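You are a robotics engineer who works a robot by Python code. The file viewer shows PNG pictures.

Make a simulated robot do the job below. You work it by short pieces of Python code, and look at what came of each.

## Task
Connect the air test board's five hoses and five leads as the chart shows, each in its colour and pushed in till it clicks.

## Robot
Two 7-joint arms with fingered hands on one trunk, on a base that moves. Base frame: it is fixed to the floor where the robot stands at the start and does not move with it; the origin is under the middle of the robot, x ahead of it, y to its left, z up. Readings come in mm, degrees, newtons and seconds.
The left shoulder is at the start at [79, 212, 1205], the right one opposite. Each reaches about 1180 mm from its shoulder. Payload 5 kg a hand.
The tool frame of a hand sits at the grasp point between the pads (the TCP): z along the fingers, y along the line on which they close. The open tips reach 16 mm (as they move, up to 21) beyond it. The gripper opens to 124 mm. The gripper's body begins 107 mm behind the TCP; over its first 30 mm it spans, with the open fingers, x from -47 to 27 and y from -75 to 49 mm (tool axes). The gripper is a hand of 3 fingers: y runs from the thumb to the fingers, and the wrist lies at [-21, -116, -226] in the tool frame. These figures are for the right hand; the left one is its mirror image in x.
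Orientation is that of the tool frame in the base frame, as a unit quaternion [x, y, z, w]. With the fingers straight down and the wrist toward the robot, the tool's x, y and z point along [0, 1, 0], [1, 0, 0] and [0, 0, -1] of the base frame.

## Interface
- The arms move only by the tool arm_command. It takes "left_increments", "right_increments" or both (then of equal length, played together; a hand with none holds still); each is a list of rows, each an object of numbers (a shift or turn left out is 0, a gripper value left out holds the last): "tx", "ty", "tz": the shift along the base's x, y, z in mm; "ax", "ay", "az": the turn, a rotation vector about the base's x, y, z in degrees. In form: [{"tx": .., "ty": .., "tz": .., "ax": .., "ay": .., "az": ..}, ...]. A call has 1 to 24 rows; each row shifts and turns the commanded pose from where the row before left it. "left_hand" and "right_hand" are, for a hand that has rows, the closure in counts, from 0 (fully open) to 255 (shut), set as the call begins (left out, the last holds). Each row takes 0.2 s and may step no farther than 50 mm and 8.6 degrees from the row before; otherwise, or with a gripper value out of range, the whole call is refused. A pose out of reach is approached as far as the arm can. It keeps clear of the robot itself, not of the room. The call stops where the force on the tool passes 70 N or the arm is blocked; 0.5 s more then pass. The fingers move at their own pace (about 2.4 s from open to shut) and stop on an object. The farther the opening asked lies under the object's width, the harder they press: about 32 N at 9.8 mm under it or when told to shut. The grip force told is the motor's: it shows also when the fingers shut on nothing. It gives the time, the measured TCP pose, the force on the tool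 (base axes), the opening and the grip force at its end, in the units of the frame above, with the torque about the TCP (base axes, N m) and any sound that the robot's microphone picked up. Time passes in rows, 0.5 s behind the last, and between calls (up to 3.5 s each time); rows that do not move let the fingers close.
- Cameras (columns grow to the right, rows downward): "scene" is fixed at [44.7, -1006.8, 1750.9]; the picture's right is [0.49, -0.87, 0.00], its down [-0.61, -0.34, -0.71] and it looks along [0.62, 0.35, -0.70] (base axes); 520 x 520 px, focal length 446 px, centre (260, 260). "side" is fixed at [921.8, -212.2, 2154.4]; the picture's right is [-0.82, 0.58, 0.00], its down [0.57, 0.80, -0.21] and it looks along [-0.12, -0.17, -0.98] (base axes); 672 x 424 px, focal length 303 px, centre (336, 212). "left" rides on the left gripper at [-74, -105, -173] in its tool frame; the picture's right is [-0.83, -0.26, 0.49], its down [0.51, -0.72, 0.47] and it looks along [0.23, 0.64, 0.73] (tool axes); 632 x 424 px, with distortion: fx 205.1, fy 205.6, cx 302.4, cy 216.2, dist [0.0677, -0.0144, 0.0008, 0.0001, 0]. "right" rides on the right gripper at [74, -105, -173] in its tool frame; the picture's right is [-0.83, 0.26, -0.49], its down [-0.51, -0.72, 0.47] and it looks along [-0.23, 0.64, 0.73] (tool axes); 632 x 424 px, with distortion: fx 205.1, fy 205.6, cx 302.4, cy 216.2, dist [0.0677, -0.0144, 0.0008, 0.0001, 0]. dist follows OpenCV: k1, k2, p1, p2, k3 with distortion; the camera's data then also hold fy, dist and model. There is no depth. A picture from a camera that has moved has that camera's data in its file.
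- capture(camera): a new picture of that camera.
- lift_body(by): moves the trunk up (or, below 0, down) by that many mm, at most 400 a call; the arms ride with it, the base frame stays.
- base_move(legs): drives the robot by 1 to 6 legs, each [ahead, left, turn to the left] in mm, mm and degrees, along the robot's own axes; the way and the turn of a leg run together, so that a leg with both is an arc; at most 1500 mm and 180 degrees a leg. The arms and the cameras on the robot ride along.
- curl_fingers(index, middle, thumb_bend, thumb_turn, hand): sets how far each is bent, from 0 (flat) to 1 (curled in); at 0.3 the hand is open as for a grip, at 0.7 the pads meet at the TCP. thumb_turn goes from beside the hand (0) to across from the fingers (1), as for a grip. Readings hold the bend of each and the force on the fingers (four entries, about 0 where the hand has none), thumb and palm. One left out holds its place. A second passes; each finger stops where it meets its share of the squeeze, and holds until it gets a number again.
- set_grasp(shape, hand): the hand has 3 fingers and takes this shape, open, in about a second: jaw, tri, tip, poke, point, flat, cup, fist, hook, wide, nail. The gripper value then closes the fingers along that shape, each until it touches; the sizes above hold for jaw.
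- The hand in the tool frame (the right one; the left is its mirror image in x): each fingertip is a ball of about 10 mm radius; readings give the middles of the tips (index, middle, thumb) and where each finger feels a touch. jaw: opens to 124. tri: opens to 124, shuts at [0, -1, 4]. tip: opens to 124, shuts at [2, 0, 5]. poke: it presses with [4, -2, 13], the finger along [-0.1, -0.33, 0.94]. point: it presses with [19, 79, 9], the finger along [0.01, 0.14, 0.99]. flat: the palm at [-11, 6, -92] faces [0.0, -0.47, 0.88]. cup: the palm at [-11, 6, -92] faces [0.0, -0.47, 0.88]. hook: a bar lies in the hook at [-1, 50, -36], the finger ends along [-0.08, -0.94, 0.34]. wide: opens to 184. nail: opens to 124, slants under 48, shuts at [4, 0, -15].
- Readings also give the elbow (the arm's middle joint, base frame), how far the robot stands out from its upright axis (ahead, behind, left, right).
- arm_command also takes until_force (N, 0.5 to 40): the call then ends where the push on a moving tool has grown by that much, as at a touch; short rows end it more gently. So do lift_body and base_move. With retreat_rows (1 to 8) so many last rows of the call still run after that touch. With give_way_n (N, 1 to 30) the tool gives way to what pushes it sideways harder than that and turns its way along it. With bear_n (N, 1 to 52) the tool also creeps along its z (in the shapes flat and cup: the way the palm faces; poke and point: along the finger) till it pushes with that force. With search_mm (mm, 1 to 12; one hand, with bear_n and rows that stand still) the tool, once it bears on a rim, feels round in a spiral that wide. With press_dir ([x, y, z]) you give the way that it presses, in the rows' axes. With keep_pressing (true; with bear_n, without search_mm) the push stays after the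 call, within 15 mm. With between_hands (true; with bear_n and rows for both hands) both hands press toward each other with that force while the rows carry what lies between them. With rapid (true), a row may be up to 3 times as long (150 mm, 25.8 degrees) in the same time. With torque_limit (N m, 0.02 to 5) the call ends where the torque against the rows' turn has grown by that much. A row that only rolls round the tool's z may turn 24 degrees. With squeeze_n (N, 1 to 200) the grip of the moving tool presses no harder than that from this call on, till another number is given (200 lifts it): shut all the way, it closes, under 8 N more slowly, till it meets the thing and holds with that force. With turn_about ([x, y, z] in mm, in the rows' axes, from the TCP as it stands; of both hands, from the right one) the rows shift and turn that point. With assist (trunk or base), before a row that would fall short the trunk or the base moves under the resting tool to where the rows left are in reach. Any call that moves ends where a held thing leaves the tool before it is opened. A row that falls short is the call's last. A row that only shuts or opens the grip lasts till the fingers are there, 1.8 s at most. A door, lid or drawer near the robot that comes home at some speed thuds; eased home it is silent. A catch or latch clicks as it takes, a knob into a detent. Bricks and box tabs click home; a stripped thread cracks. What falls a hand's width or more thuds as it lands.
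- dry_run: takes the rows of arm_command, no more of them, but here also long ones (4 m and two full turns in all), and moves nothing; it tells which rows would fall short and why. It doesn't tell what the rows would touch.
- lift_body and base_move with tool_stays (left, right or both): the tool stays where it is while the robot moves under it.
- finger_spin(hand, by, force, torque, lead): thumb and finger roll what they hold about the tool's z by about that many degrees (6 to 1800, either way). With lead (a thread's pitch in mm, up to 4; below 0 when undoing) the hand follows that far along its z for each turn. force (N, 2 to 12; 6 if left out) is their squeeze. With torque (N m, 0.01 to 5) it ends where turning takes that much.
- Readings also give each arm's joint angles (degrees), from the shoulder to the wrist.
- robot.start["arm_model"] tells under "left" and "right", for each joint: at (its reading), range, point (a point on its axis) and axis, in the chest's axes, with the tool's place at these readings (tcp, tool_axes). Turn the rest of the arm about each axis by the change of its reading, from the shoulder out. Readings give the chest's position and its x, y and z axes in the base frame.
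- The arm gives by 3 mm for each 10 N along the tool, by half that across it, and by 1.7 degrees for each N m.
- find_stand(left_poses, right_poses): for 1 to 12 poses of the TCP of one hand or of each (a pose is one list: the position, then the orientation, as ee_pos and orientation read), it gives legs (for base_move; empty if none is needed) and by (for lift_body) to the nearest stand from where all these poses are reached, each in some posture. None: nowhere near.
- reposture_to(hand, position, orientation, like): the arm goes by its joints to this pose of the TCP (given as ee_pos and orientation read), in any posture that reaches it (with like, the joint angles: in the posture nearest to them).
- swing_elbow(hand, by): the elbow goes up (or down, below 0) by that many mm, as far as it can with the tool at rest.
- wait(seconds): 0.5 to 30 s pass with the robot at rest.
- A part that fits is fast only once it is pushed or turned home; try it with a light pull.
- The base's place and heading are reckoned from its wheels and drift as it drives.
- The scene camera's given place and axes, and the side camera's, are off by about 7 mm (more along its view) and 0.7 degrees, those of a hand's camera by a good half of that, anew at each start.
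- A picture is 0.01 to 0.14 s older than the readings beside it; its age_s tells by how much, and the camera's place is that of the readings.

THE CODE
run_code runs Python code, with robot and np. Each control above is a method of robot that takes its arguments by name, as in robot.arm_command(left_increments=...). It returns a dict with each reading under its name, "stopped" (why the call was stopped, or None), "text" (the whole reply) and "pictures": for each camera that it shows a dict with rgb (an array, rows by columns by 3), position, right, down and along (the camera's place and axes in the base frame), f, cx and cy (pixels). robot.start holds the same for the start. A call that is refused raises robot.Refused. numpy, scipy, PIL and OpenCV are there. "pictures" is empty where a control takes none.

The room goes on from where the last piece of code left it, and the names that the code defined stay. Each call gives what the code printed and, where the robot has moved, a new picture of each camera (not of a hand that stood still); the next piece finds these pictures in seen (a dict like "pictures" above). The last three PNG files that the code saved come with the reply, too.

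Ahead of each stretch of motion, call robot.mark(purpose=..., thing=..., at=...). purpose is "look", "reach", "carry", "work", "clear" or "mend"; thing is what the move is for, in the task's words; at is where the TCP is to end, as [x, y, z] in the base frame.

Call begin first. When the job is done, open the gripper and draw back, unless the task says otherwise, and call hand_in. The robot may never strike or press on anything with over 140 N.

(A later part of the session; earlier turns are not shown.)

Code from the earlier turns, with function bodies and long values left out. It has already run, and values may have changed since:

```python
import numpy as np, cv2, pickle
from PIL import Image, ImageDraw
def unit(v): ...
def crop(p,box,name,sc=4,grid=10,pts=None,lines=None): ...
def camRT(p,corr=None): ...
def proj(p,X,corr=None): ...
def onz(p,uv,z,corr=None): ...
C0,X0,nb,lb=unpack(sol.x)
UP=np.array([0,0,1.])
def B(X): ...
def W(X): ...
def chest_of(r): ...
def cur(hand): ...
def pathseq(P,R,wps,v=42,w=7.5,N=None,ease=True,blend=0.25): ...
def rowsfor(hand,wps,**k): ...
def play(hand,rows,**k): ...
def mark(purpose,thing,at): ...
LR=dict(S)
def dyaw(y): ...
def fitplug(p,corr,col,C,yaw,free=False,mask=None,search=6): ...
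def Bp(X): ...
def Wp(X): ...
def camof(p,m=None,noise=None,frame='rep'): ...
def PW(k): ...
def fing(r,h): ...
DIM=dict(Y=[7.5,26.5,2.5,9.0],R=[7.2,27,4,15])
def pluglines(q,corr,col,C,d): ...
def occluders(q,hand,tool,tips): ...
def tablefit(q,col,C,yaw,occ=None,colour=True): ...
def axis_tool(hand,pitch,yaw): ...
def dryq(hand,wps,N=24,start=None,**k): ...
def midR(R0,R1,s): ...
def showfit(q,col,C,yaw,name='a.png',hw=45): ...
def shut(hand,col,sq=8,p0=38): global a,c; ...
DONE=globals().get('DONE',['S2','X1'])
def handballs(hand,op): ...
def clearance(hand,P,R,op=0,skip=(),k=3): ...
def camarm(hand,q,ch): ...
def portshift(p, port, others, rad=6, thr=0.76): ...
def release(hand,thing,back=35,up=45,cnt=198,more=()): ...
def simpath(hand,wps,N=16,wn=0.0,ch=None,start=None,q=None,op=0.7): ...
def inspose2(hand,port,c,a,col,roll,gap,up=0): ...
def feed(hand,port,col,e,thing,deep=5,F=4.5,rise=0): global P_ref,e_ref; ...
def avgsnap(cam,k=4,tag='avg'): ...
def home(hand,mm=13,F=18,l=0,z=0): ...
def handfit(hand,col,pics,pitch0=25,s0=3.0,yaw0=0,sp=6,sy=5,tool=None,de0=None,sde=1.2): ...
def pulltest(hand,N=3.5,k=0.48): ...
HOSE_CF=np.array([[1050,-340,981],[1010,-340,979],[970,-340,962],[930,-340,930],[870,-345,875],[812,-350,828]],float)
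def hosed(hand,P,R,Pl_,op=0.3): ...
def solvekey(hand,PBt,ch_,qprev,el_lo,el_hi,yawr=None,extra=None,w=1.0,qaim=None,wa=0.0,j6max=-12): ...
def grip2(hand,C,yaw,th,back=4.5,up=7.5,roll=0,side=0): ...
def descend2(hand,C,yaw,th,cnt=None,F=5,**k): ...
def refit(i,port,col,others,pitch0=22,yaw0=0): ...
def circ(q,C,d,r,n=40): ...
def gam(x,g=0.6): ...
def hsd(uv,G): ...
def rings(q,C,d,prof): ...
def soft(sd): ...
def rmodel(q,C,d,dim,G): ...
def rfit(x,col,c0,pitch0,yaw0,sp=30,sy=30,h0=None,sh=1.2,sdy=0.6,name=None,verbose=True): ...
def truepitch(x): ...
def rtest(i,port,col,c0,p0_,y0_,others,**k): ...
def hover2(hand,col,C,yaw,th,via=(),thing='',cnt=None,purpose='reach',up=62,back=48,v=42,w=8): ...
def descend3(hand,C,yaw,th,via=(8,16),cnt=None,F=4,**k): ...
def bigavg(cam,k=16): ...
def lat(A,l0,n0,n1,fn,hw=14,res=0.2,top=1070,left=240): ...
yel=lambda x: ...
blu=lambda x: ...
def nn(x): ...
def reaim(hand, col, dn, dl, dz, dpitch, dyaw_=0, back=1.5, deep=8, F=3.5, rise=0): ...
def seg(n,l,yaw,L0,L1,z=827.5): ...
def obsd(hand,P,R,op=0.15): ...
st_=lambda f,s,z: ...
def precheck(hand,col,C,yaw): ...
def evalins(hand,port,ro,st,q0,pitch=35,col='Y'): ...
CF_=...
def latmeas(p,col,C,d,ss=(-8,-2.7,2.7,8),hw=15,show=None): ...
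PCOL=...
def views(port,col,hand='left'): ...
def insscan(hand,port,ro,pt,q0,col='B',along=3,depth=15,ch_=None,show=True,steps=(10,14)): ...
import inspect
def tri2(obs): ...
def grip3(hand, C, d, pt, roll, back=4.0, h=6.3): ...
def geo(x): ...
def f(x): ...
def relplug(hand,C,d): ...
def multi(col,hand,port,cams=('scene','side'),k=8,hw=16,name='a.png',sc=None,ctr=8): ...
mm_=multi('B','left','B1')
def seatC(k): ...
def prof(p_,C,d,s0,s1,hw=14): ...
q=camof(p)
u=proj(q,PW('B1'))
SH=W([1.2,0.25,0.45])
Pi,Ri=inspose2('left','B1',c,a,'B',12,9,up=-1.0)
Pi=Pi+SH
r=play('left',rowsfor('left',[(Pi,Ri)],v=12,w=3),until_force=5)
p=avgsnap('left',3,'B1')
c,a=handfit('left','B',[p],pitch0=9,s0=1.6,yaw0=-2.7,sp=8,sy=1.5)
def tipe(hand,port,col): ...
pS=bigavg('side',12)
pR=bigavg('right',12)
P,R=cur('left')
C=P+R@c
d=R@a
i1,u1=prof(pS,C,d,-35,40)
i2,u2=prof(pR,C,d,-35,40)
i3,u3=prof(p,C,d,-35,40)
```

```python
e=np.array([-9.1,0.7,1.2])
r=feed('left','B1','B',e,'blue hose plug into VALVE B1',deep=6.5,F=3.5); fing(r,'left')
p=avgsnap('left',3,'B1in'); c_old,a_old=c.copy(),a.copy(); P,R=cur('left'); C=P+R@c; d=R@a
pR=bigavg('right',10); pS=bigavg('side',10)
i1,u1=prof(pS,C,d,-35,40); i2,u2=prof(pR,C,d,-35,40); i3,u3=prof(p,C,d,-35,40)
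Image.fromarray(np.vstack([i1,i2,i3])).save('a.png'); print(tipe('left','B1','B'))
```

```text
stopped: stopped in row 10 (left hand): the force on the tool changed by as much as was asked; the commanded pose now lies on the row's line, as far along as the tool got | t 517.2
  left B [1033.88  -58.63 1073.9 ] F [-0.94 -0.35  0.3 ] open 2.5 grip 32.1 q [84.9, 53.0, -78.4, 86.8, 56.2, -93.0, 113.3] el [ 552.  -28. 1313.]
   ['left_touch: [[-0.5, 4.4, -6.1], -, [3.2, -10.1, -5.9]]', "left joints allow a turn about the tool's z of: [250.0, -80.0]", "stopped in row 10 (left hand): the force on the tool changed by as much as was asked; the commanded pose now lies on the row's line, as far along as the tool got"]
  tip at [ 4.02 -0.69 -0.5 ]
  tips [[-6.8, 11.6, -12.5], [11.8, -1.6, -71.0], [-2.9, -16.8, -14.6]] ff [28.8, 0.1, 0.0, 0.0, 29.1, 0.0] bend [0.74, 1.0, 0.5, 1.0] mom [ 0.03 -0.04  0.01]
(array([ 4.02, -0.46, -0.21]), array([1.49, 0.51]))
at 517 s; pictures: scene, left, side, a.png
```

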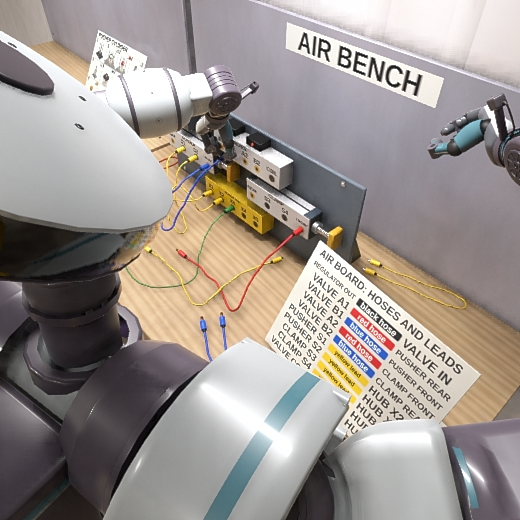

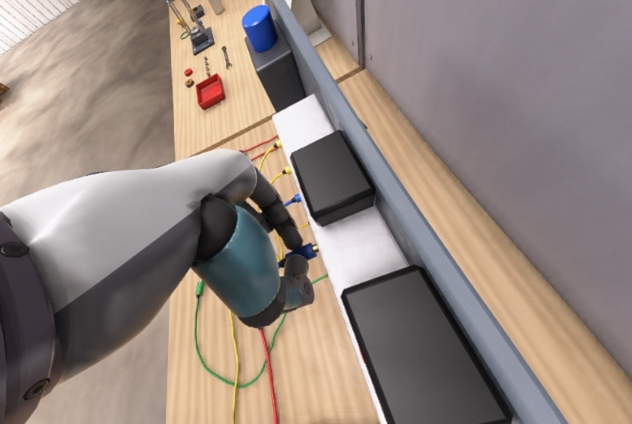

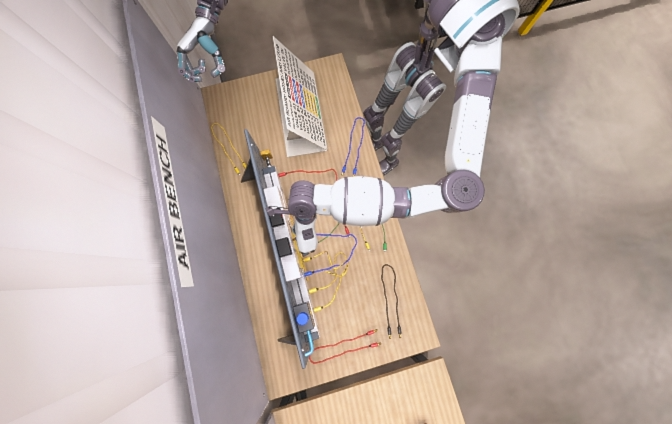

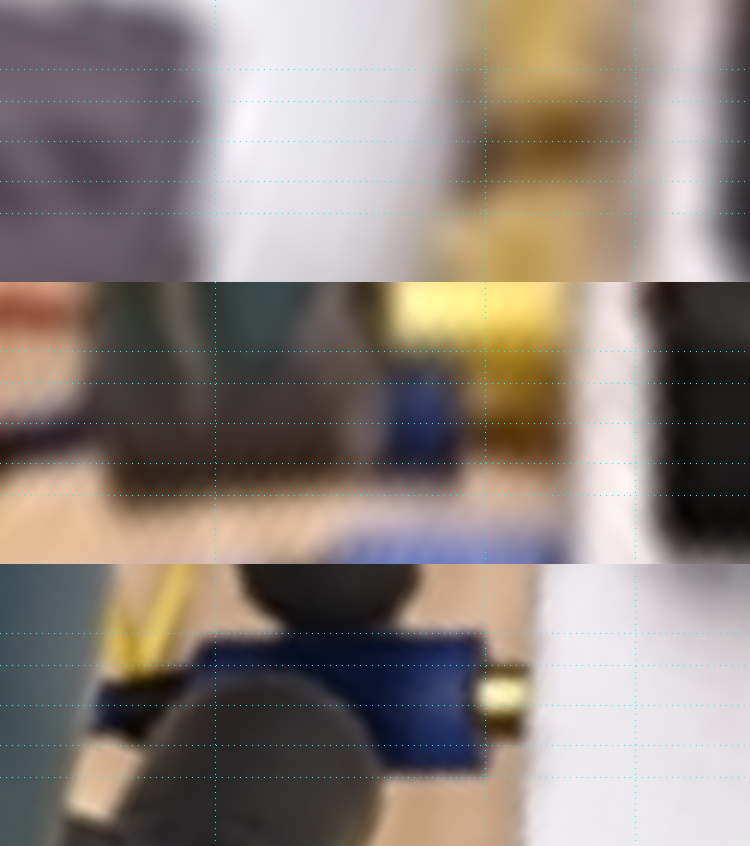

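```python
ok=home('left',7.2,16); print(ok)
p=avgsnap('left',2,'B1in'); P,R=cur('left'); C=P+R@c; d=R@a; pR=bigavg('right',6)
i2,u2=prof(pR,C,d,-35,40); i3,u3=prof(p,C,d,-35,40); Image.fromarray(np.vstack([i2,i3])).save('a.png')
```

```text
stopped: None | t 518.7
  left B [1038.16  -57.24 1074.5 ] F [-6.16  0.47 -1.2 ] open 2.5 grip 32.0 q [85.0, 52.2, -78.3, 85.6, 56.1, -92.9, 112.8] el [ 559.  -32. 1311.]
   ['left_touch: [[0.3, 5.3, -4.9], -, [1.8, -9.8, -5.7]]', "left joints allow a turn about the tool's z of: [250.0, -90.0]"]
  tip at [8.3  0.71 0.1 ]
  tips [[-6.8, 11.6, -12.5], [11.8, -1.6, -71.0], [-1.7, -17.1, -15.1]] ff [28.9, 0.0, 0.0, 0.1, 28.9, 0.0] bend [0.74, 1.0, 0.5, 1.0] mom [ 0.01 -0.06  0.  ]
False
at 519 s; pictures: scene, left, side, a.png
```

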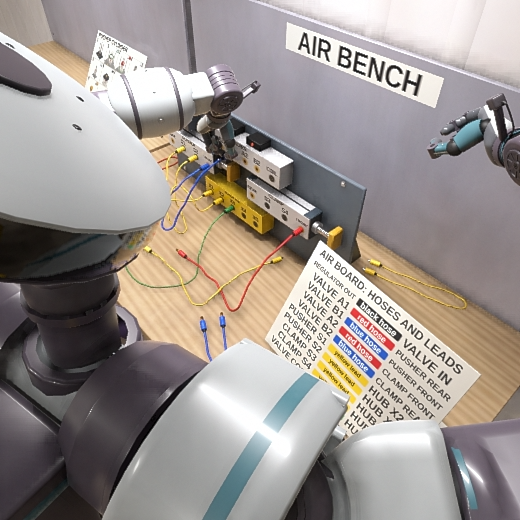

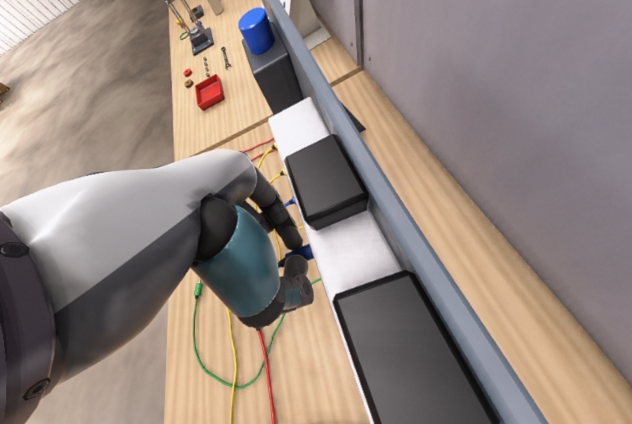

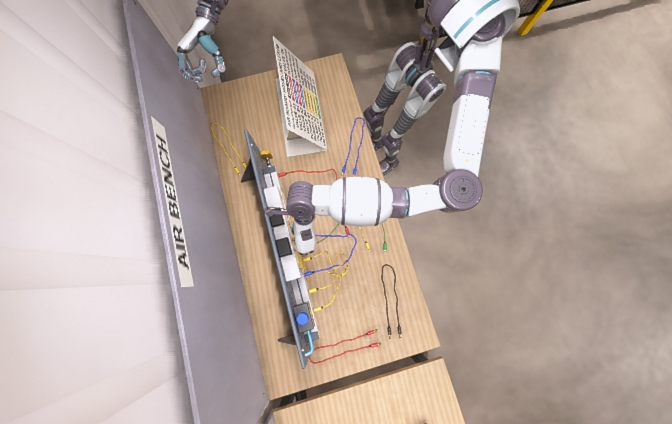

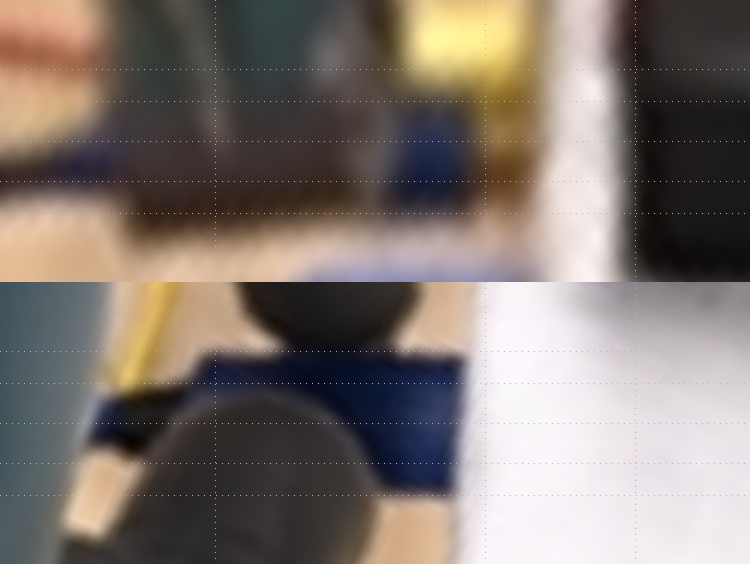

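```python
ok=home('left',13.2,17); print(ok)
```

```text
stopped: None | t 521.4
  left B [1046.47  -57.75 1074.8 ] F [-18.18   0.35   0.9 ] open 2.2 grip 32.4 q [85.1, 51.0, -78.1, 83.8, 55.9, -92.9, 112.4] el [ 564.  -34. 1311.]
   ['left_touch: [[-0.3, 5.0, -4.8], -, [2.4, -8.5, -6.2]]', "left joints allow a turn about the tool's z of: [210.0, -90.0]", 'heard: snap']
  tip at [16.61  0.19  0.4 ]
  tips [[-6.8, 11.6, -12.5], [11.8, -1.6, -71.0], [-2.1, -16.0, -15.4]] ff [27.7, 0.1, 0.0, 0.0, 29.3, 0.1] bend [0.74, 1.0, 0.5, 1.0] mom [-0.01 -0.13  0.06]
True
at 521 s; pictures: scene, left, side
```

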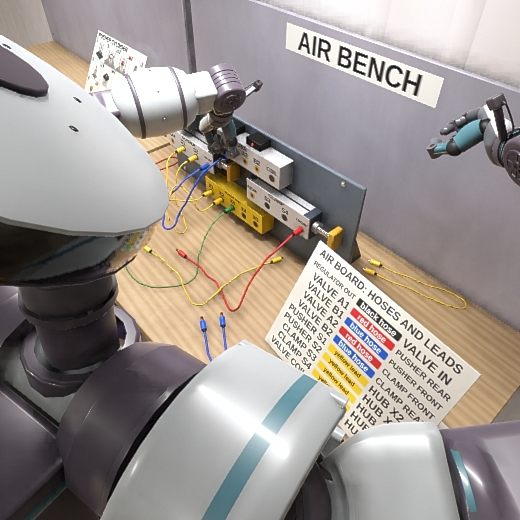

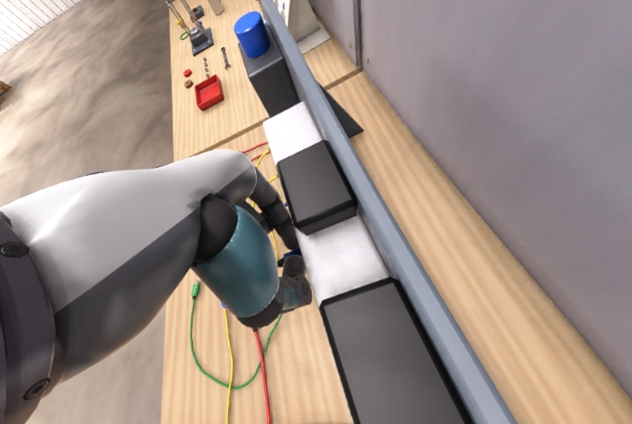

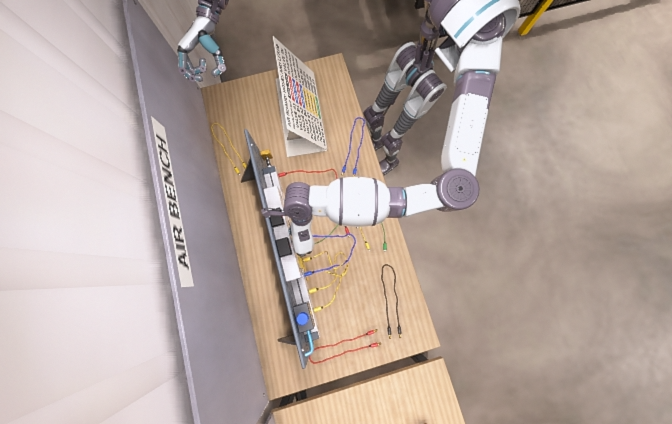

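```python
ok=pulltest('left')
if ok:
    DONE.append('B1'); r=release('left','blue hose plug',back=50,up=45,cnt=200)
```

```text
stopped: None | t 523.3
  left B [1046.39  -58.96 1072.5 ] F [2.56 1.71 1.1 ] open 2.7 grip 32.2 q [84.9, 51.5, -77.9, 84.7, 55.9, -93.0, 112.6] el [ 561.  -34. 1308.]
   ['left_touch: [[-1.0, 4.8, -5.8], -, [2.7, -7.8, -6.4]]', "left joints allow a turn about the tool's z of: [240.0, -90.0]"]
  PULL held 2.563762919081386
stopped: None | t 527.3
  left B [ 981.54  -50.04 1118.2 ] F [-1.03 -0.39  0.7 ] open 27.6 grip 0.1 q [86.3, 59.4, -76.5, 95.1, 58.4, -96.8, 113.6] el [ 504.   -5. 1329.]
   ["left joints allow a turn about the tool's z of: [260.0, -80.0]"]
at 527 s; pictures: scene, left, side
```

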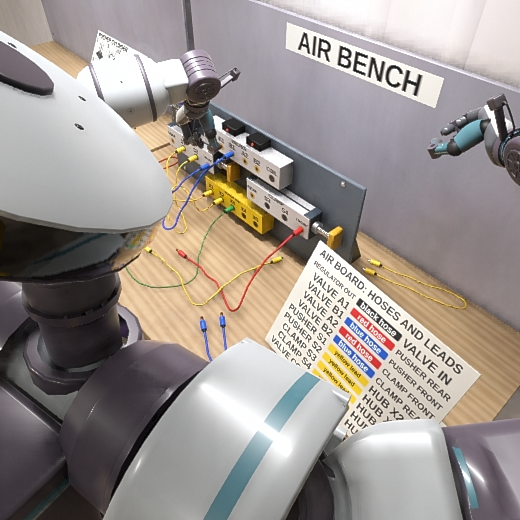

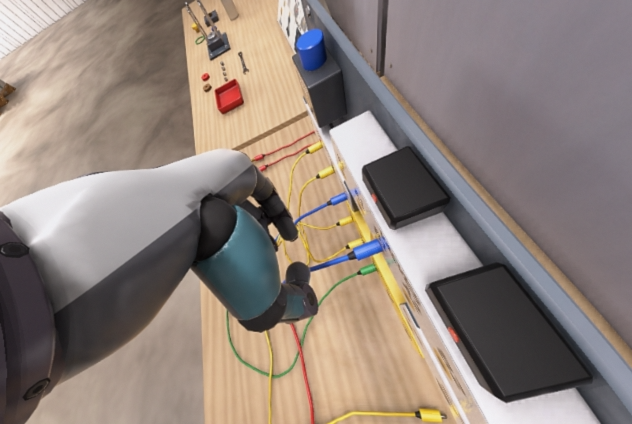

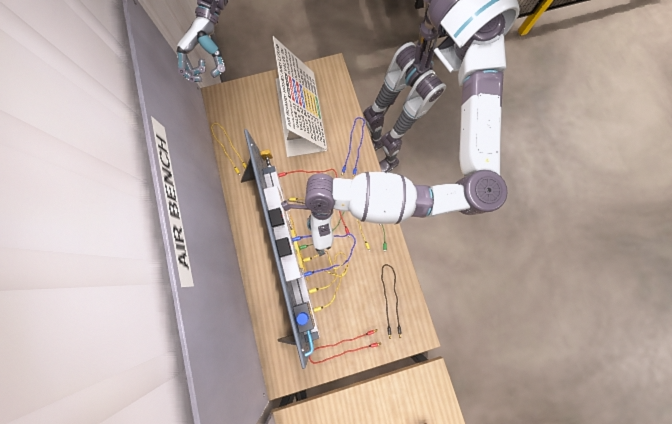

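```python
pS=bigavg('side',8); pC=bigavg('scene',8); pR=bigavg('right',4); pL=avgsnap('left',3)
crop(pS,(270,130,420,320),'a.png',6,grid=10); crop(pC,(130,130,320,350),'b.png',5,grid=10); crop(pR,(40,290,300,424),'c.png',5,grid=10)
print(HOSE_CF)
q=camof(pL); oc=occluders(q,'left',cur('left'),LR['left_fingertips']); C,y_,s=fitplug(q,None,'Y',Wp([1031,-274,827.5]),-15,search=10); print(Bp(C),y_,s)
for p_ in (pC,pR):
    C_,y2,s=fitplug(camof(p_),None,'Y',Wp([1031,-274,827.5]),-15,search=10); print(Bp(C_),y2,s)
```

```text
[[1050. -340.  981.]
 [1010. -340.  979.]
 [ 970. -340.  962.]
 [ 930. -340.  930.]
 [ 870. -345.  875.]
 [ 812. -350.  828.]]
[1030.49 -271.03  827.5 ] -13.008652826667156 0.8160315805289927
[1027.42 -274.74  827.5 ] -11.342604894289668 0.7948275014171389
[1027.34 -274.56  827.5 ] -16.153180706690346 0.8317674896745176
at 527 s; pictures: a.png, b.png, c.png
```

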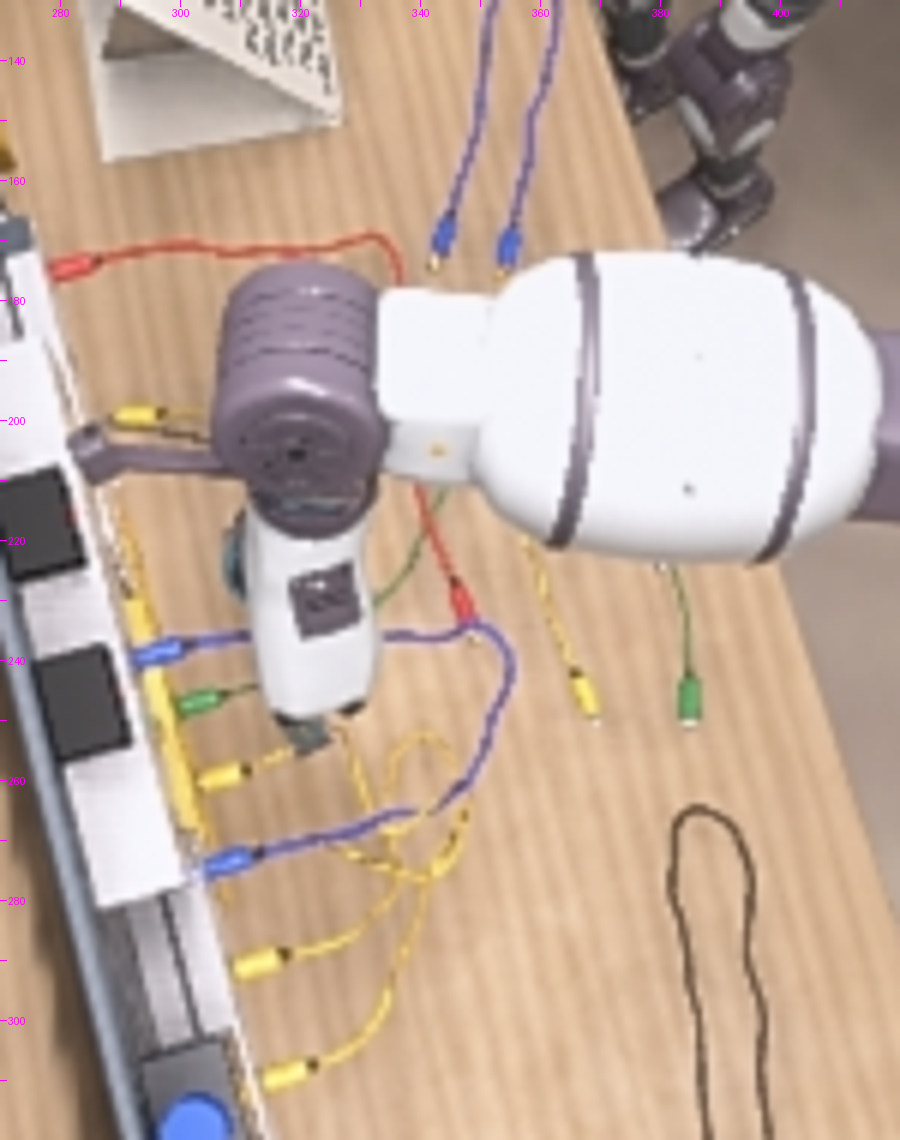

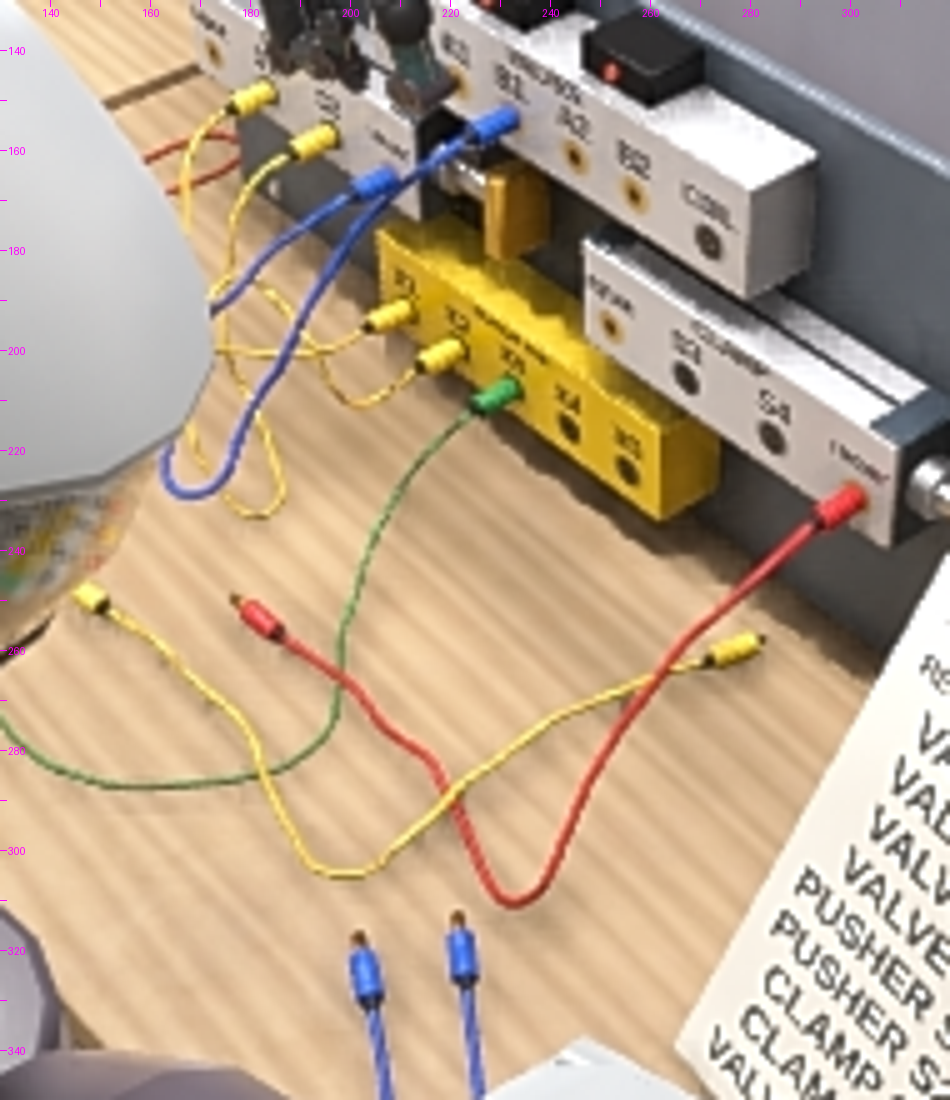

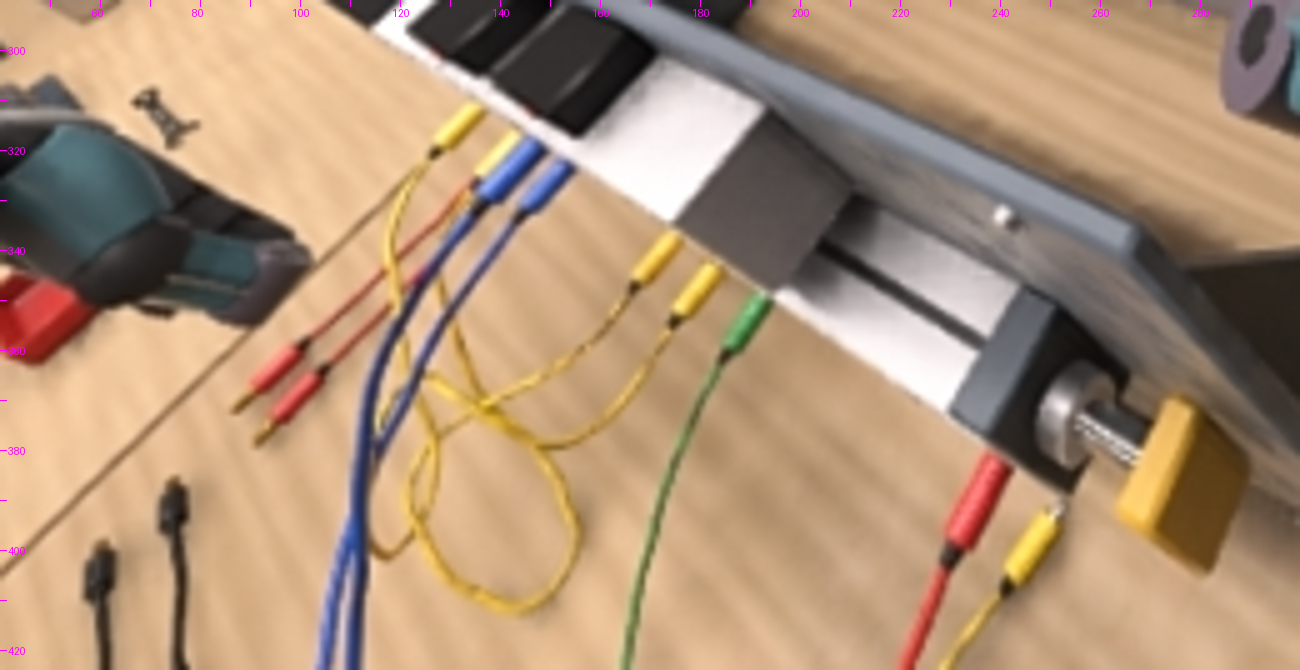

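```python
def curve3(p1,pts1,p2,pts2):
    q1,q2=camof(p1),camof(p2); o1=camRT(q1)[1]; o2=camRT(q2)[1]; pts2=np.array(pts2,float)
    fine=np.vstack([np.linspace(a_,b_,25) for a_,b_ in zip(pts2[:-1],pts2[1:])]); D2=np.array([unit(onz(q2,u,600.)-o2) for u in fine]); out=[]
    for u in pts1:
        d1=unit(onz(q1,u,600.)-o1); nn_=np.cross(d1,D2); nn_/=np.linalg.norm(nn_,axis=1)[:,None]; dist=np.abs(nn_@(o2-o1)); 
        cand=[i for i in range(len(dist)) if dist[i]<6 and (i==0 or dist[i]<=dist[i-1]) and (i==len(dist)-1 or dist[i]<dist[i+1])]
        Xs=[tri2([(q1,u),(q2,fine[i])])[0] for i in cand]; Xs=[X for X in Xs if 815<X[2]<1100]
        print(u,[np.round(X).tolist() for X in Xs]); out.append(Xs)
    return out
_=curve3(pS,[(300.5,238),(311,236),(322,235.7),(334,235.5),(343,235.7),(349,233.7),(355,240),(353,249)],pC,[(226,155),(213,164),(203,174),(194,186),(187,200),(180,211),(176,223),(170,229),(163,226),(163,220)])
_=curve3(pS,[(287,173),(300,171),(312,171.5),(325,171),(333,169.5),(336.5,176)],pC,[(294,233),(283,244),(270,255),(260,267),(250,283),(243,299),(238,308),(233,311),(228,307),(222,292)])
```

```text
(300.5, 238) [[1022.0, -54.0, 1083.0]]
(311, 236) [[985.0, -52.0, 1073.0], [984.0, -52.0, 1073.0]]
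(322, 235.7) [[947.0, -46.0, 1049.0]]
(334, 235.5) [[903.0, -40.0, 1001.0]]
(343, 235.7) [[867.0, -35.0, 958.0], [867.0, -35.0, 957.0]]
(349, 233.7) [[839.0, -40.0, 924.0]]
(355, 240) [[822.0, -10.0, 907.0], [823.0, -8.0, 930.0]]
(353, 249) [[838.0, 21.0, 878.0], [839.0, 23.0, 902.0]]
(287, 173) [[1015.0, -341.0, 982.0]]
(300, 171) [[962.0, -341.0, 964.0]]
(312, 171.5) [[914.0, -336.0, 934.0]]
(325, 171) [[857.0, -341.0, 883.0]]
(333, 169.5) [[818.0, -350.0, 848.0], [818.0, -350.0, 847.0]]
(336.5, 176) [[810.0, -323.0, 828.0], [809.0, -321.0, 832.0]]
at 527 s; pictures: none, as the robot has not moved
```

```python
HOSE_B1=np.array([[1050,-55,1081],[1020,-54,1081],[985,-52,1073],[947,-46,1049],[903,-40,1001],[867,-35,958],[839,-38,924],[822,-10,907],[838,21,890.]])
HOSE_CF=np.array([[1050,-340,981],[1015,-341,981],[962,-341,964],[914,-336,934],[857,-341,883],[818,-350,848],[810,-323,828.]])
CT3=Wp([1029.5,-272.5,827.5]); ch=chest_of(LR)
n_,X,rad=handballs('left',0.2); print([(a_,np.round(x).tolist(),round(float(r_))) for a_,x,r_ in zip(n_,X,rad) if a_ not in('index','thumb','middle')])
for th in (30,36,42):
  for yaw in (-13,-20,-28):
    for ro in (0,-8):
        Pg,Rg=grip2('left',CT3,yaw,th,back=4.0,up=5.5,roll=ro); print(th,yaw,ro,hosed('left',Pg,Rg,HOSE_CF,0.2),clearance('left',Pg,Rg,0.2,k=3),np.round(B(Rg[:,1])[2],2))
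for pt in (28,35,42):
  for ro in (-8,0,8):
    a_=axis_tool('left',pt,-3); e_=unit(np.array([a_[2],0,-a_[0]])); c_=np.array([-4.6,-2.8,-14.6])+a_*4+e_*7.3
    P_,R_=inspose2('left','X4',c_,a_,'Y',ro,-10); print('ins',pt,ro,hosed('left',P_,R_,HOSE_B1,0.0),clearance('left',P_,R_,0,skip=('X4',),k=3))
```

```text
[('palm', [3.0, 25.0, -105.0], 33), ('palm', [4.0, 12.0, -112.0], 34), ('palm', [5.0, -1.0, -119.0], 34), ('palm', [6.0, -14.0, -126.0], 35), ('palm', [7.0, -27.0, -133.0], 35), ('palm', [8.0, -40.0, -140.0], 36), ('palm', [8.0, -40.0, -140.0], 36), ('palm', [10.0, -51.0, -152.0], 37), ('palm', [12.0, -62.0, -164.0], 38), ('palm', [14.0, -73.0, -176.0], 40), ('palm', [16.0, -84.0, -188.0], 41), ('palm', [18.0, -95.0, -200.0], 42), ('cam', [-77.0, -113.0, -182.0], 19), ('cam', [-77.0, -113.0, -182.0], 19), ('cam', [-77.0, -113.0, -182.0], 19), ('cam', [-77.0, -113.0, -182.0], 19), ('cam', [-77.0, -113.0, -182.0], 19), ('cam', [-77.0, -113.0, -182.0], 19)]
30 -13 0 (-12, 'palm') [(2.9, 'table', 'thumb'), (26.8, 'hub', 'index'), (35.5, 'CF', 'cam')] 0.0
30 -13 -8 (5, 'palm') [(1.6, 'table', 'index'), (23.8, 'hub', 'index'), (31.5, 'CF', 'cam')] -0.14
30 -20 0 (-1, 'palm') [(2.9, 'table', 'thumb'), (22.9, 'hub', 'index'), (40.8, 'CF', 'cam')] 0.0
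30 -20 -8 (17, 'palm') [(1.6, 'table', 'index'), (19.7, 'hub', 'index'), (36.6, 'CF', 'cam')] -0.14
30 -28 0 (14, 'palm') [(2.9, 'table', 'thumb'), (21.0, 'hub', 'index'), (42.5, 'clamp', 'index')] 0.0
30 -28 -8 (31, 'palm') [(1.6, 'table', 'index'), (17.8, 'hub', 'index'), (42.7, 'clamp', 'palm')] -0.14
36 -13 0 (-13, 'palm') [(2.7, 'table', 'thumb'), (28.1, 'hub', 'index'), (45.3, 'CF', 'cam')] 0.0
36 -13 -8 (4, 'palm') [(1.8, 'table', 'index'), (25.5, 'hub', 'index'), (41.3, 'CF', 'cam')] -0.14
36 -20 0 (1, 'palm') [(2.7, 'table', 'thumb'), (23.5, 'hub', 'index'), (51.9, 'CF', 'cam')] 0.0
36 -20 -8 (17, 'palm') [(1.8, 'table', 'index'), (20.6, 'hub', 'index'), (47.8, 'CF', 'cam')] -0.14
36 -28 0 (18, 'palm') [(2.7, 'table', 'thumb'), (20.5, 'hub', 'index'), (47.3, 'plate', 'index')] -0.0
36 -28 -8 (33, 'palm') [(1.8, 'table', 'index'), (17.5, 'hub', 'index'), (47.1, 'plate', 'index')] -0.14
42 -13 0 (-12, 'palm') [(2.5, 'table', 'thumb'), (29.4, 'hub', 'index'), (57.0, 'plate', 'index')] -0.0
42 -13 -8 (3, 'palm') [(2.0, 'table', 'index'), (27.3, 'hub', 'index'), (53.3, 'CF', 'cam')] -0.14
42 -20 0 (4, 'palm') [(2.5, 'table', 'thumb'), (24.2, 'hub', 'index'), (52.7, 'plate', 'index')] 0.0
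42 -20 -8 (18, 'palm') [(2.0, 'table', 'index'), (21.8, 'hub', 'index'), (52.5, 'plate', 'index')] -0.14
42 -28 0 (23, 'palm') [(2.5, 'table', 'thumb'), (20.2, 'hub', 'index'), (47.8, 'plate', 'index')] -0.0
42 -28 -8 (36, 'palm') [(2.0, 'table', 'index'), (17.7, 'hub', 'index'), (47.6, 'plate', 'index')] -0.14
ins 28 -8 (56, 'palm') [(7.5, 'hub', 'index'), (7.8, 'valves', 'cam'), (11.1, 'X3', 'index')]
ins 28 0 (52, 'palm') [(6.4, 'X3', 'index'), (7.4, 'valves', 'cam'), (7.5, 'hub', 'index')]
ins 28 8 (46, 'palm') [(0.9, 'X3', 'index'), (7.4, 'valves', 'cam'), (7.5, 'hub', 'index')]
ins 35 -8 (54, 'palm') [(7.4, 'hub', 'index'), (11.1, 'X3', 'index'), (30.1, 'valves', 'cam')]
ins 35 0 (51, 'palm') [(6.2, 'X3', 'index'), (7.4, 'hub', 'index'), (29.4, 'valves', 'cam')]
ins 35 8 (46, 'palm') [(0.5, 'X3', 'index'), (7.4, 'hub', 'index'), (29.4, 'valves', 'cam')]
ins 42 -8 (54, 'palm') [(7.4, 'hub', 'index'), (11.0, 'X3', 'index'), (50.0, 'clamp', 'thumb')]
ins 42 0 (51, 'palm') [(5.9, 'X3', 'index'), (7.4, 'hub', 'index'), (46.8, 'clamp', 'thumb')]
ins 42 8 (47, 'palm') [(-0.1, 'X3', 'index'), (7.4, 'hub', 'index'), (40.2, 'X2', 'index')]
at 527 s; pictures: none, as the robot has not moved
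```

```python
Pg,Rg=grip2('left',CT3,-23,36,back=4.0,up=5.5,roll=-4)
Ph=Pg+UP*52-dyaw(-23)*42+lb*4
P,R=cur('left')
wps=[(Wp([940,-130,1110]),midR(R,Rg,0.3)),(Wp([945,-225,985]),midR(R,Rg,0.85)),(Ph,Rg)]
a_=axis_tool('left',33,-3); e_=unit(np.array([a_[2],0,-a_[0]])); c_=np.array([-4.6,-2.8,-14.6])+a_*4+e_*7.3
Pf,Rf=inspose2('left','X4',c_,a_,'Y',-3,-10); Pn,Rn=inspose2('left','X4',c_,a_,'Y',-3,25)
allw=wps+[(Pg,Rg),(Pg+UP*30-nb*25,Rg),(Pn,Rn),(Pf,Rf)]
print(dryq('left',allw)); o=simpath('left',allw,N=22,op=0.2)
for x,(p_,r_) in zip(o,pathseq(P,R,allw,N=22,ease=False)): print(x[0],x[1],x[2],x[4],camarm('left',x[2],ch),hosed('left',p_,r_,HOSE_CF,0.2),hosed('left',p_,r_,HOSE_B1,0.2))
```

```text
every row is in reach
  worst ((8, 'hub', 'index'), array([1036.,  -97.,  874.]), array([ 64.,  49., -83.,  91.,  15., -77., 147.]), np.float64(0.0), array([ 522.,  -53., 1191.]))
  end ((8, 'hub', 'index'), array([1036.,  -97.,  874.]), array([ 64.,  49., -83.,  91.,  15., -77., 147.]), np.float64(0.0), array([ 522.,  -53., 1191.])) max err 0.0
(78, 'valves', 'index') [ 959.  -73. 1116.] [ 85.  61. -76. 101.  57. -95. 117.] [ 476.    2. 1327.] (-95, 51) (275, 'thumb') (47, 'index')
(86, 'valves', 'index') [ 950. -100. 1113.] [ 84.  62. -76. 106.  56. -93. 120.] [ 464.    5. 1324.] (-95, 50) (254, 'thumb') (50, 'index')
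(92, 'valves', 'index') [ 943. -127. 1105.] [ 83.  64. -77. 111.  53. -91. 122.] [ 455.    8. 1319.] (-95, 50) (231, 'thumb') (57, 'index')
(93, 'valves', 'index') [ 941. -148. 1086.] [ 80.  64. -77. 114.  50. -88. 125.] [ 448.    8. 1311.] (-95, 49) (204, 'thumb') (59, 'index')
(92, 'valves', 'index') [ 942. -166. 1063.] [ 78.  64. -79. 116.  45. -84. 127.] [ 445.    7. 1301.] (-96, 48) (177, 'thumb') (56, 'index')
(90, 'valves', 'index') [ 943. -183. 1040.] [ 76.  64. -80. 118.  40. -80. 130.] [ 442.    6. 1290.] (-96, 49) (149, 'thumb') (64, 'index')
(89, 'clamp', 'index') [ 944. -200. 1017.] [ 73.  64. -81. 119.  35. -77. 133.] [ 441.    4. 1278.] (-94, 52) (122, 'thumb') (79, 'index')
(86, 'clamp', 'index') [ 946. -217.  994.] [ 71.  63. -82. 119.  29. -74. 135.] [ 442.    1. 1265.] (-93, 54) (96, 'thumb') (95, 'palm')
(79, 'clamp', 'index') [ 952. -228.  968.] [ 68.  61. -84. 118.  24. -71. 137.] [ 448.   -4. 1251.] (-92, 56) (72, 'thumb') (100, 'palm')
(69, 'clamp', 'index') [ 963. -235.  942.] [ 67.  60. -85. 116.  21. -69. 139.] [ 457.  -11. 1237.] (-90, 59) (55, 'thumb') (104, 'palm')
(61, 'clamp', 'index') [ 973. -241.  916.] [ 65.  58. -85. 113.  18. -67. 140.] [ 466.  -19. 1222.] (-89, 60) (47, 'thumb') (112, 'palm')
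(51, 'hub', 'index') [ 984. -247.  890.] [ 63.  55. -86. 110.  15. -65. 141.] [ 476.  -27. 1207.] (-88, 61) (43, 'thumb') (124, 'palm')
(39, 'hub', 'index') [ 997. -254.  866.] [ 62.  53. -86. 106.  12. -63. 142.] [ 488.  -38. 1193.] (-87, 63) (35, 'thumb') (140, 'palm')
(27, 'hub', 'index') [1013. -262.  843.] [ 61.  50. -87. 102.  11. -62. 143.] [ 503.  -50. 1178.] (-86, 64) (33, 'thumb') (160, 'palm')
(29, 'hub', 'index') [1014. -267.  840.] [ 61.  49. -87. 102.  10. -63. 144.] [ 507.  -54. 1174.] (-85, 65) (29, 'thumb') (166, 'palm')
(33, 'hub', 'index') [1005. -244.  852.] [ 61.  51. -86. 104.  11. -66. 145.] [ 499.  -47. 1182.] (-84, 67) (41, 'thumb') (141, 'palm')
(32, 'hub', 'index') [1005. -215.  857.] [ 62.  51. -86. 103.  11. -69. 146.] [ 496.  -44. 1185.] (-83, 68) (62, 'thumb') (118, 'palm')
(35, 'hub', 'index') [1004. -187.  861.] [ 62.  52. -85. 102.  12. -71. 147.] [ 494.  -42. 1188.] (-82, 70) (80, 'palm') (95, 'palm')
(38, 'hub', 'index') [1003. -158.  865.] [ 62.  52. -84. 100.  13. -74. 148.] [ 494.  -41. 1191.] (-80, 72) (92, 'palm') (73, 'palm')
(41, 'hub', 'index') [1002. -130.  869.] [ 63.  52. -84.  99.  13. -76. 148.] [ 494.  -40. 1193.] (-79, 73) (103, 'palm') (53, 'palm')
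(33, 'hub', 'index') [1011. -104.  873.] [ 63.  51. -83.  96.  14. -78. 149.] [ 502.  -43. 1194.] (-77, 75) (112, 'palm') (41, 'palm')
(8, 'hub', 'index') [1036.  -97.  874.] [ 64.  49. -83.  91.  15. -77. 147.] [ 522.  -53. 1191.] (-80, 72) (109, 'palm') (52, 'palm')
at 527 s; pictures: scene, side
```

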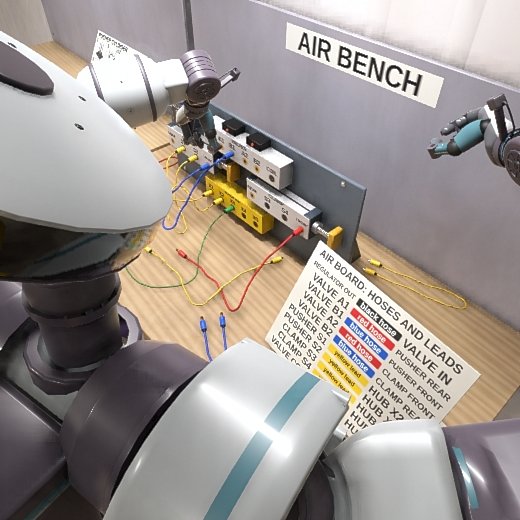

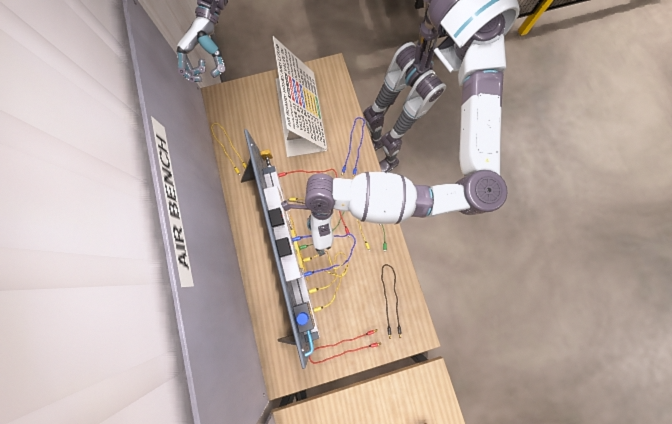

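```python
mark('reach','yellow lead plug for HUB X4',Pg)
r=play('left',rowsfor('left',wps,v=34,w=7),left_hand=203)
p=avgsnap('left',2,'hover'); q=camof(p); oc=occluders(q,'left',cur('left'),LR['left_fingertips'])
C,y_,s=fitplug(q,None,'Y',CT3,-13,search=10); C,y_,s=tablefit(q,'Y',C,y_,oc,colour=False); print('plug',Bp(C),round(y_,1),round(s)); showfit(q,'Y',C,y_)
```

```text
stopped: None | t 530.4
  left B [1005.72 -256.26  869.6 ] F [ 0.11 -0.28 -0.6 ] open 25.3 grip 0.1 q [62.3, 53.8, -86.6, 107.1, 12.3, -62.8, 142.2] el [ 494.  -41. 1197.]
   ["left joints allow a turn about the tool's z of: [70.0, -100.0]"]
plug [1030.05 -272.21  827.5 ] -13.8 226
at 530 s; pictures: scene, left, side, a.png
```

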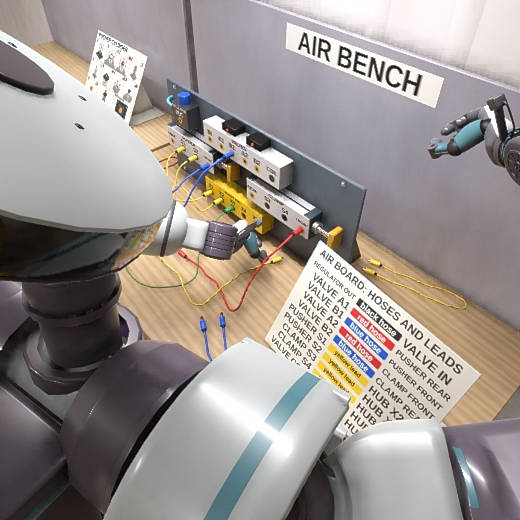

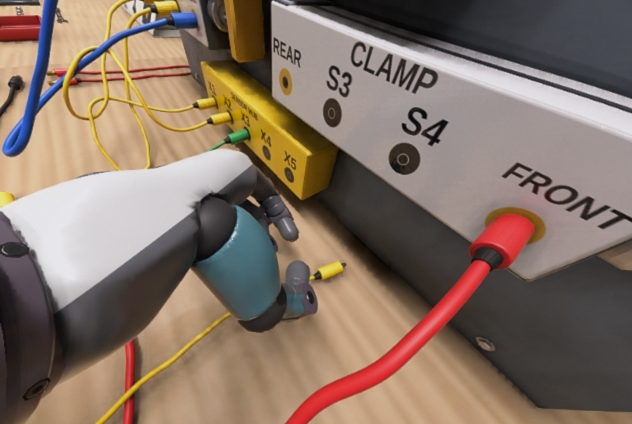

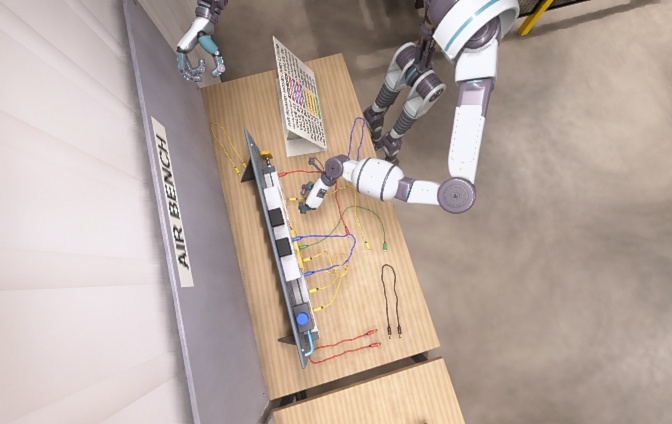

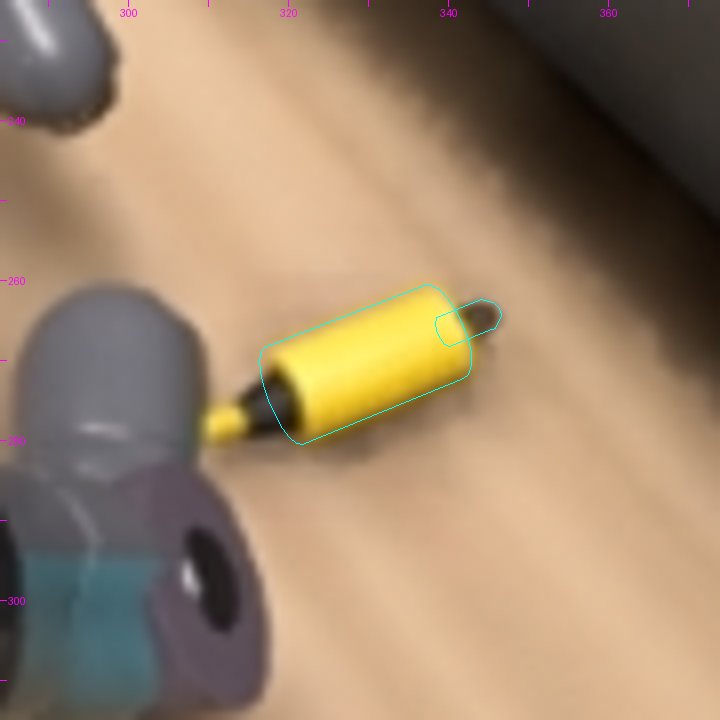

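```python
CT3=C; COL='Y'
C2,y2=descend3('left',CT3,-20,36,via=(9,15),back=3.5,up=5.3,roll=-4)
relplug('left',C2,dyaw(y2))
```

```text
stopped: None | t 533.6
  left B [1046.2  -275.38  816.8 ] F [-0.36 -0.46  1.5 ] open 25.6 grip 0.0 q [59.7, 45.6, -85.9, 97.5, 9.8, -63.4, 145.2] el [ 539.  -75. 1155.]
   ['left_touch: [[2.7, 27.2, -6.7], -, -]', "left joints allow a turn about the tool's z of: [80.0, -120.0]"]
  off [ 0.76  0.45 -1.38] tips [[1037.5, -246.8, 828.9], [991.7, -257.7, 855.3], [1017.4, -290.2, 834.2]] ff [1.5, 0.0, 0.0, 0.1, 0.1, 0.1]
  plug [1030.4 -273.3  827.5] -13.2 balls: behind 4.0 left 3.9 up 4.0
  along 4.0 h 4.3 dy -3.1 pitch 35.4
at 534 s; pictures: scene, left, side, a.png
```

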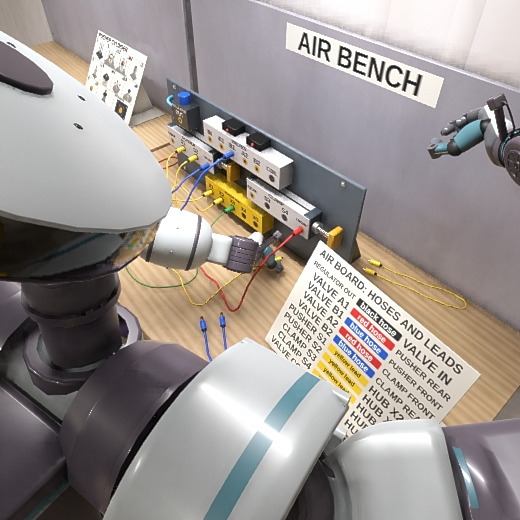

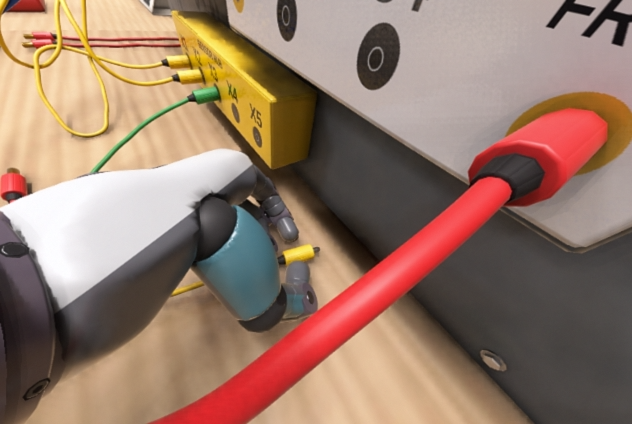

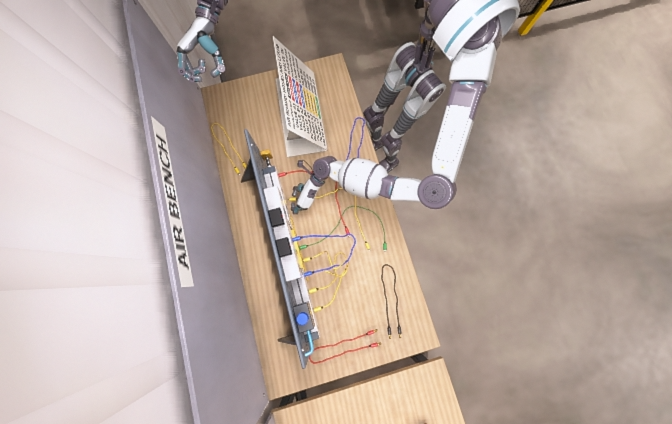

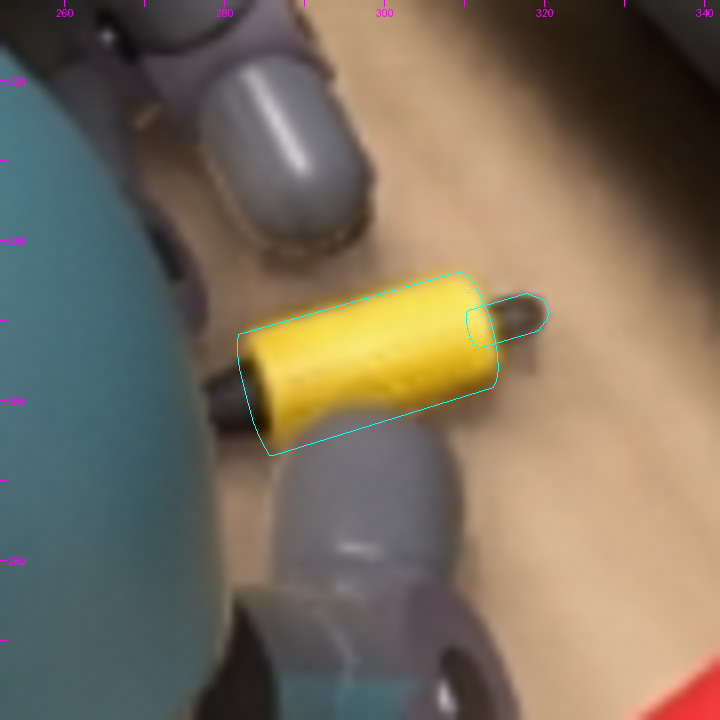

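```python
shut('left','Y',sq=8,p0=35)
```

```text
stopped: None | t 535.1
  left B [1046.11 -275.41  816.9 ] F [-0.49 -0.4   0.9 ] open 6.9 grip 8.0 q [59.7, 45.7, -85.9, 97.5, 9.8, -63.4, 145.2] el [ 539.  -75. 1155.]
   ['left_mean force: [-0.04, 0.2, 0.76]', 'left_touch: [[-3.6, 5.2, -10.2], -, [0.1, -9.0, -14.0]]', 'right_mean force: [-0.09, -0.17, -0.02]', "left joints allow a turn about the tool's z of: [80.0, -120.0]"]
  tips [[-5.2, 12.2, -13.8], [11.6, -5.0, -61.1], [-2.8, -17.3, -17.2]] ff [6.2, 0.0, 0.0, 0.0, 6.3, 0.0] bend [0.74, 0.95, 0.5, 1.0] mom [ 0.02  0.01 -0.02]
  tips [[1033.5, -257.5, 830.2], [989.6, -257.8, 859.9], [1020.0, -283.8, 833.7]] touch [[1031.9, -264.6, 826.9], None, [1022.2, -276.1, 828.8]]
in hand: centre [-4.31 -2.35 -7.66] pitch 34.8 yaw -0.5 along 4.7 dy 0.24 h 6.3 (prior 6.8) score 223
at 535 s; pictures: scene, left, side, fit.png
```

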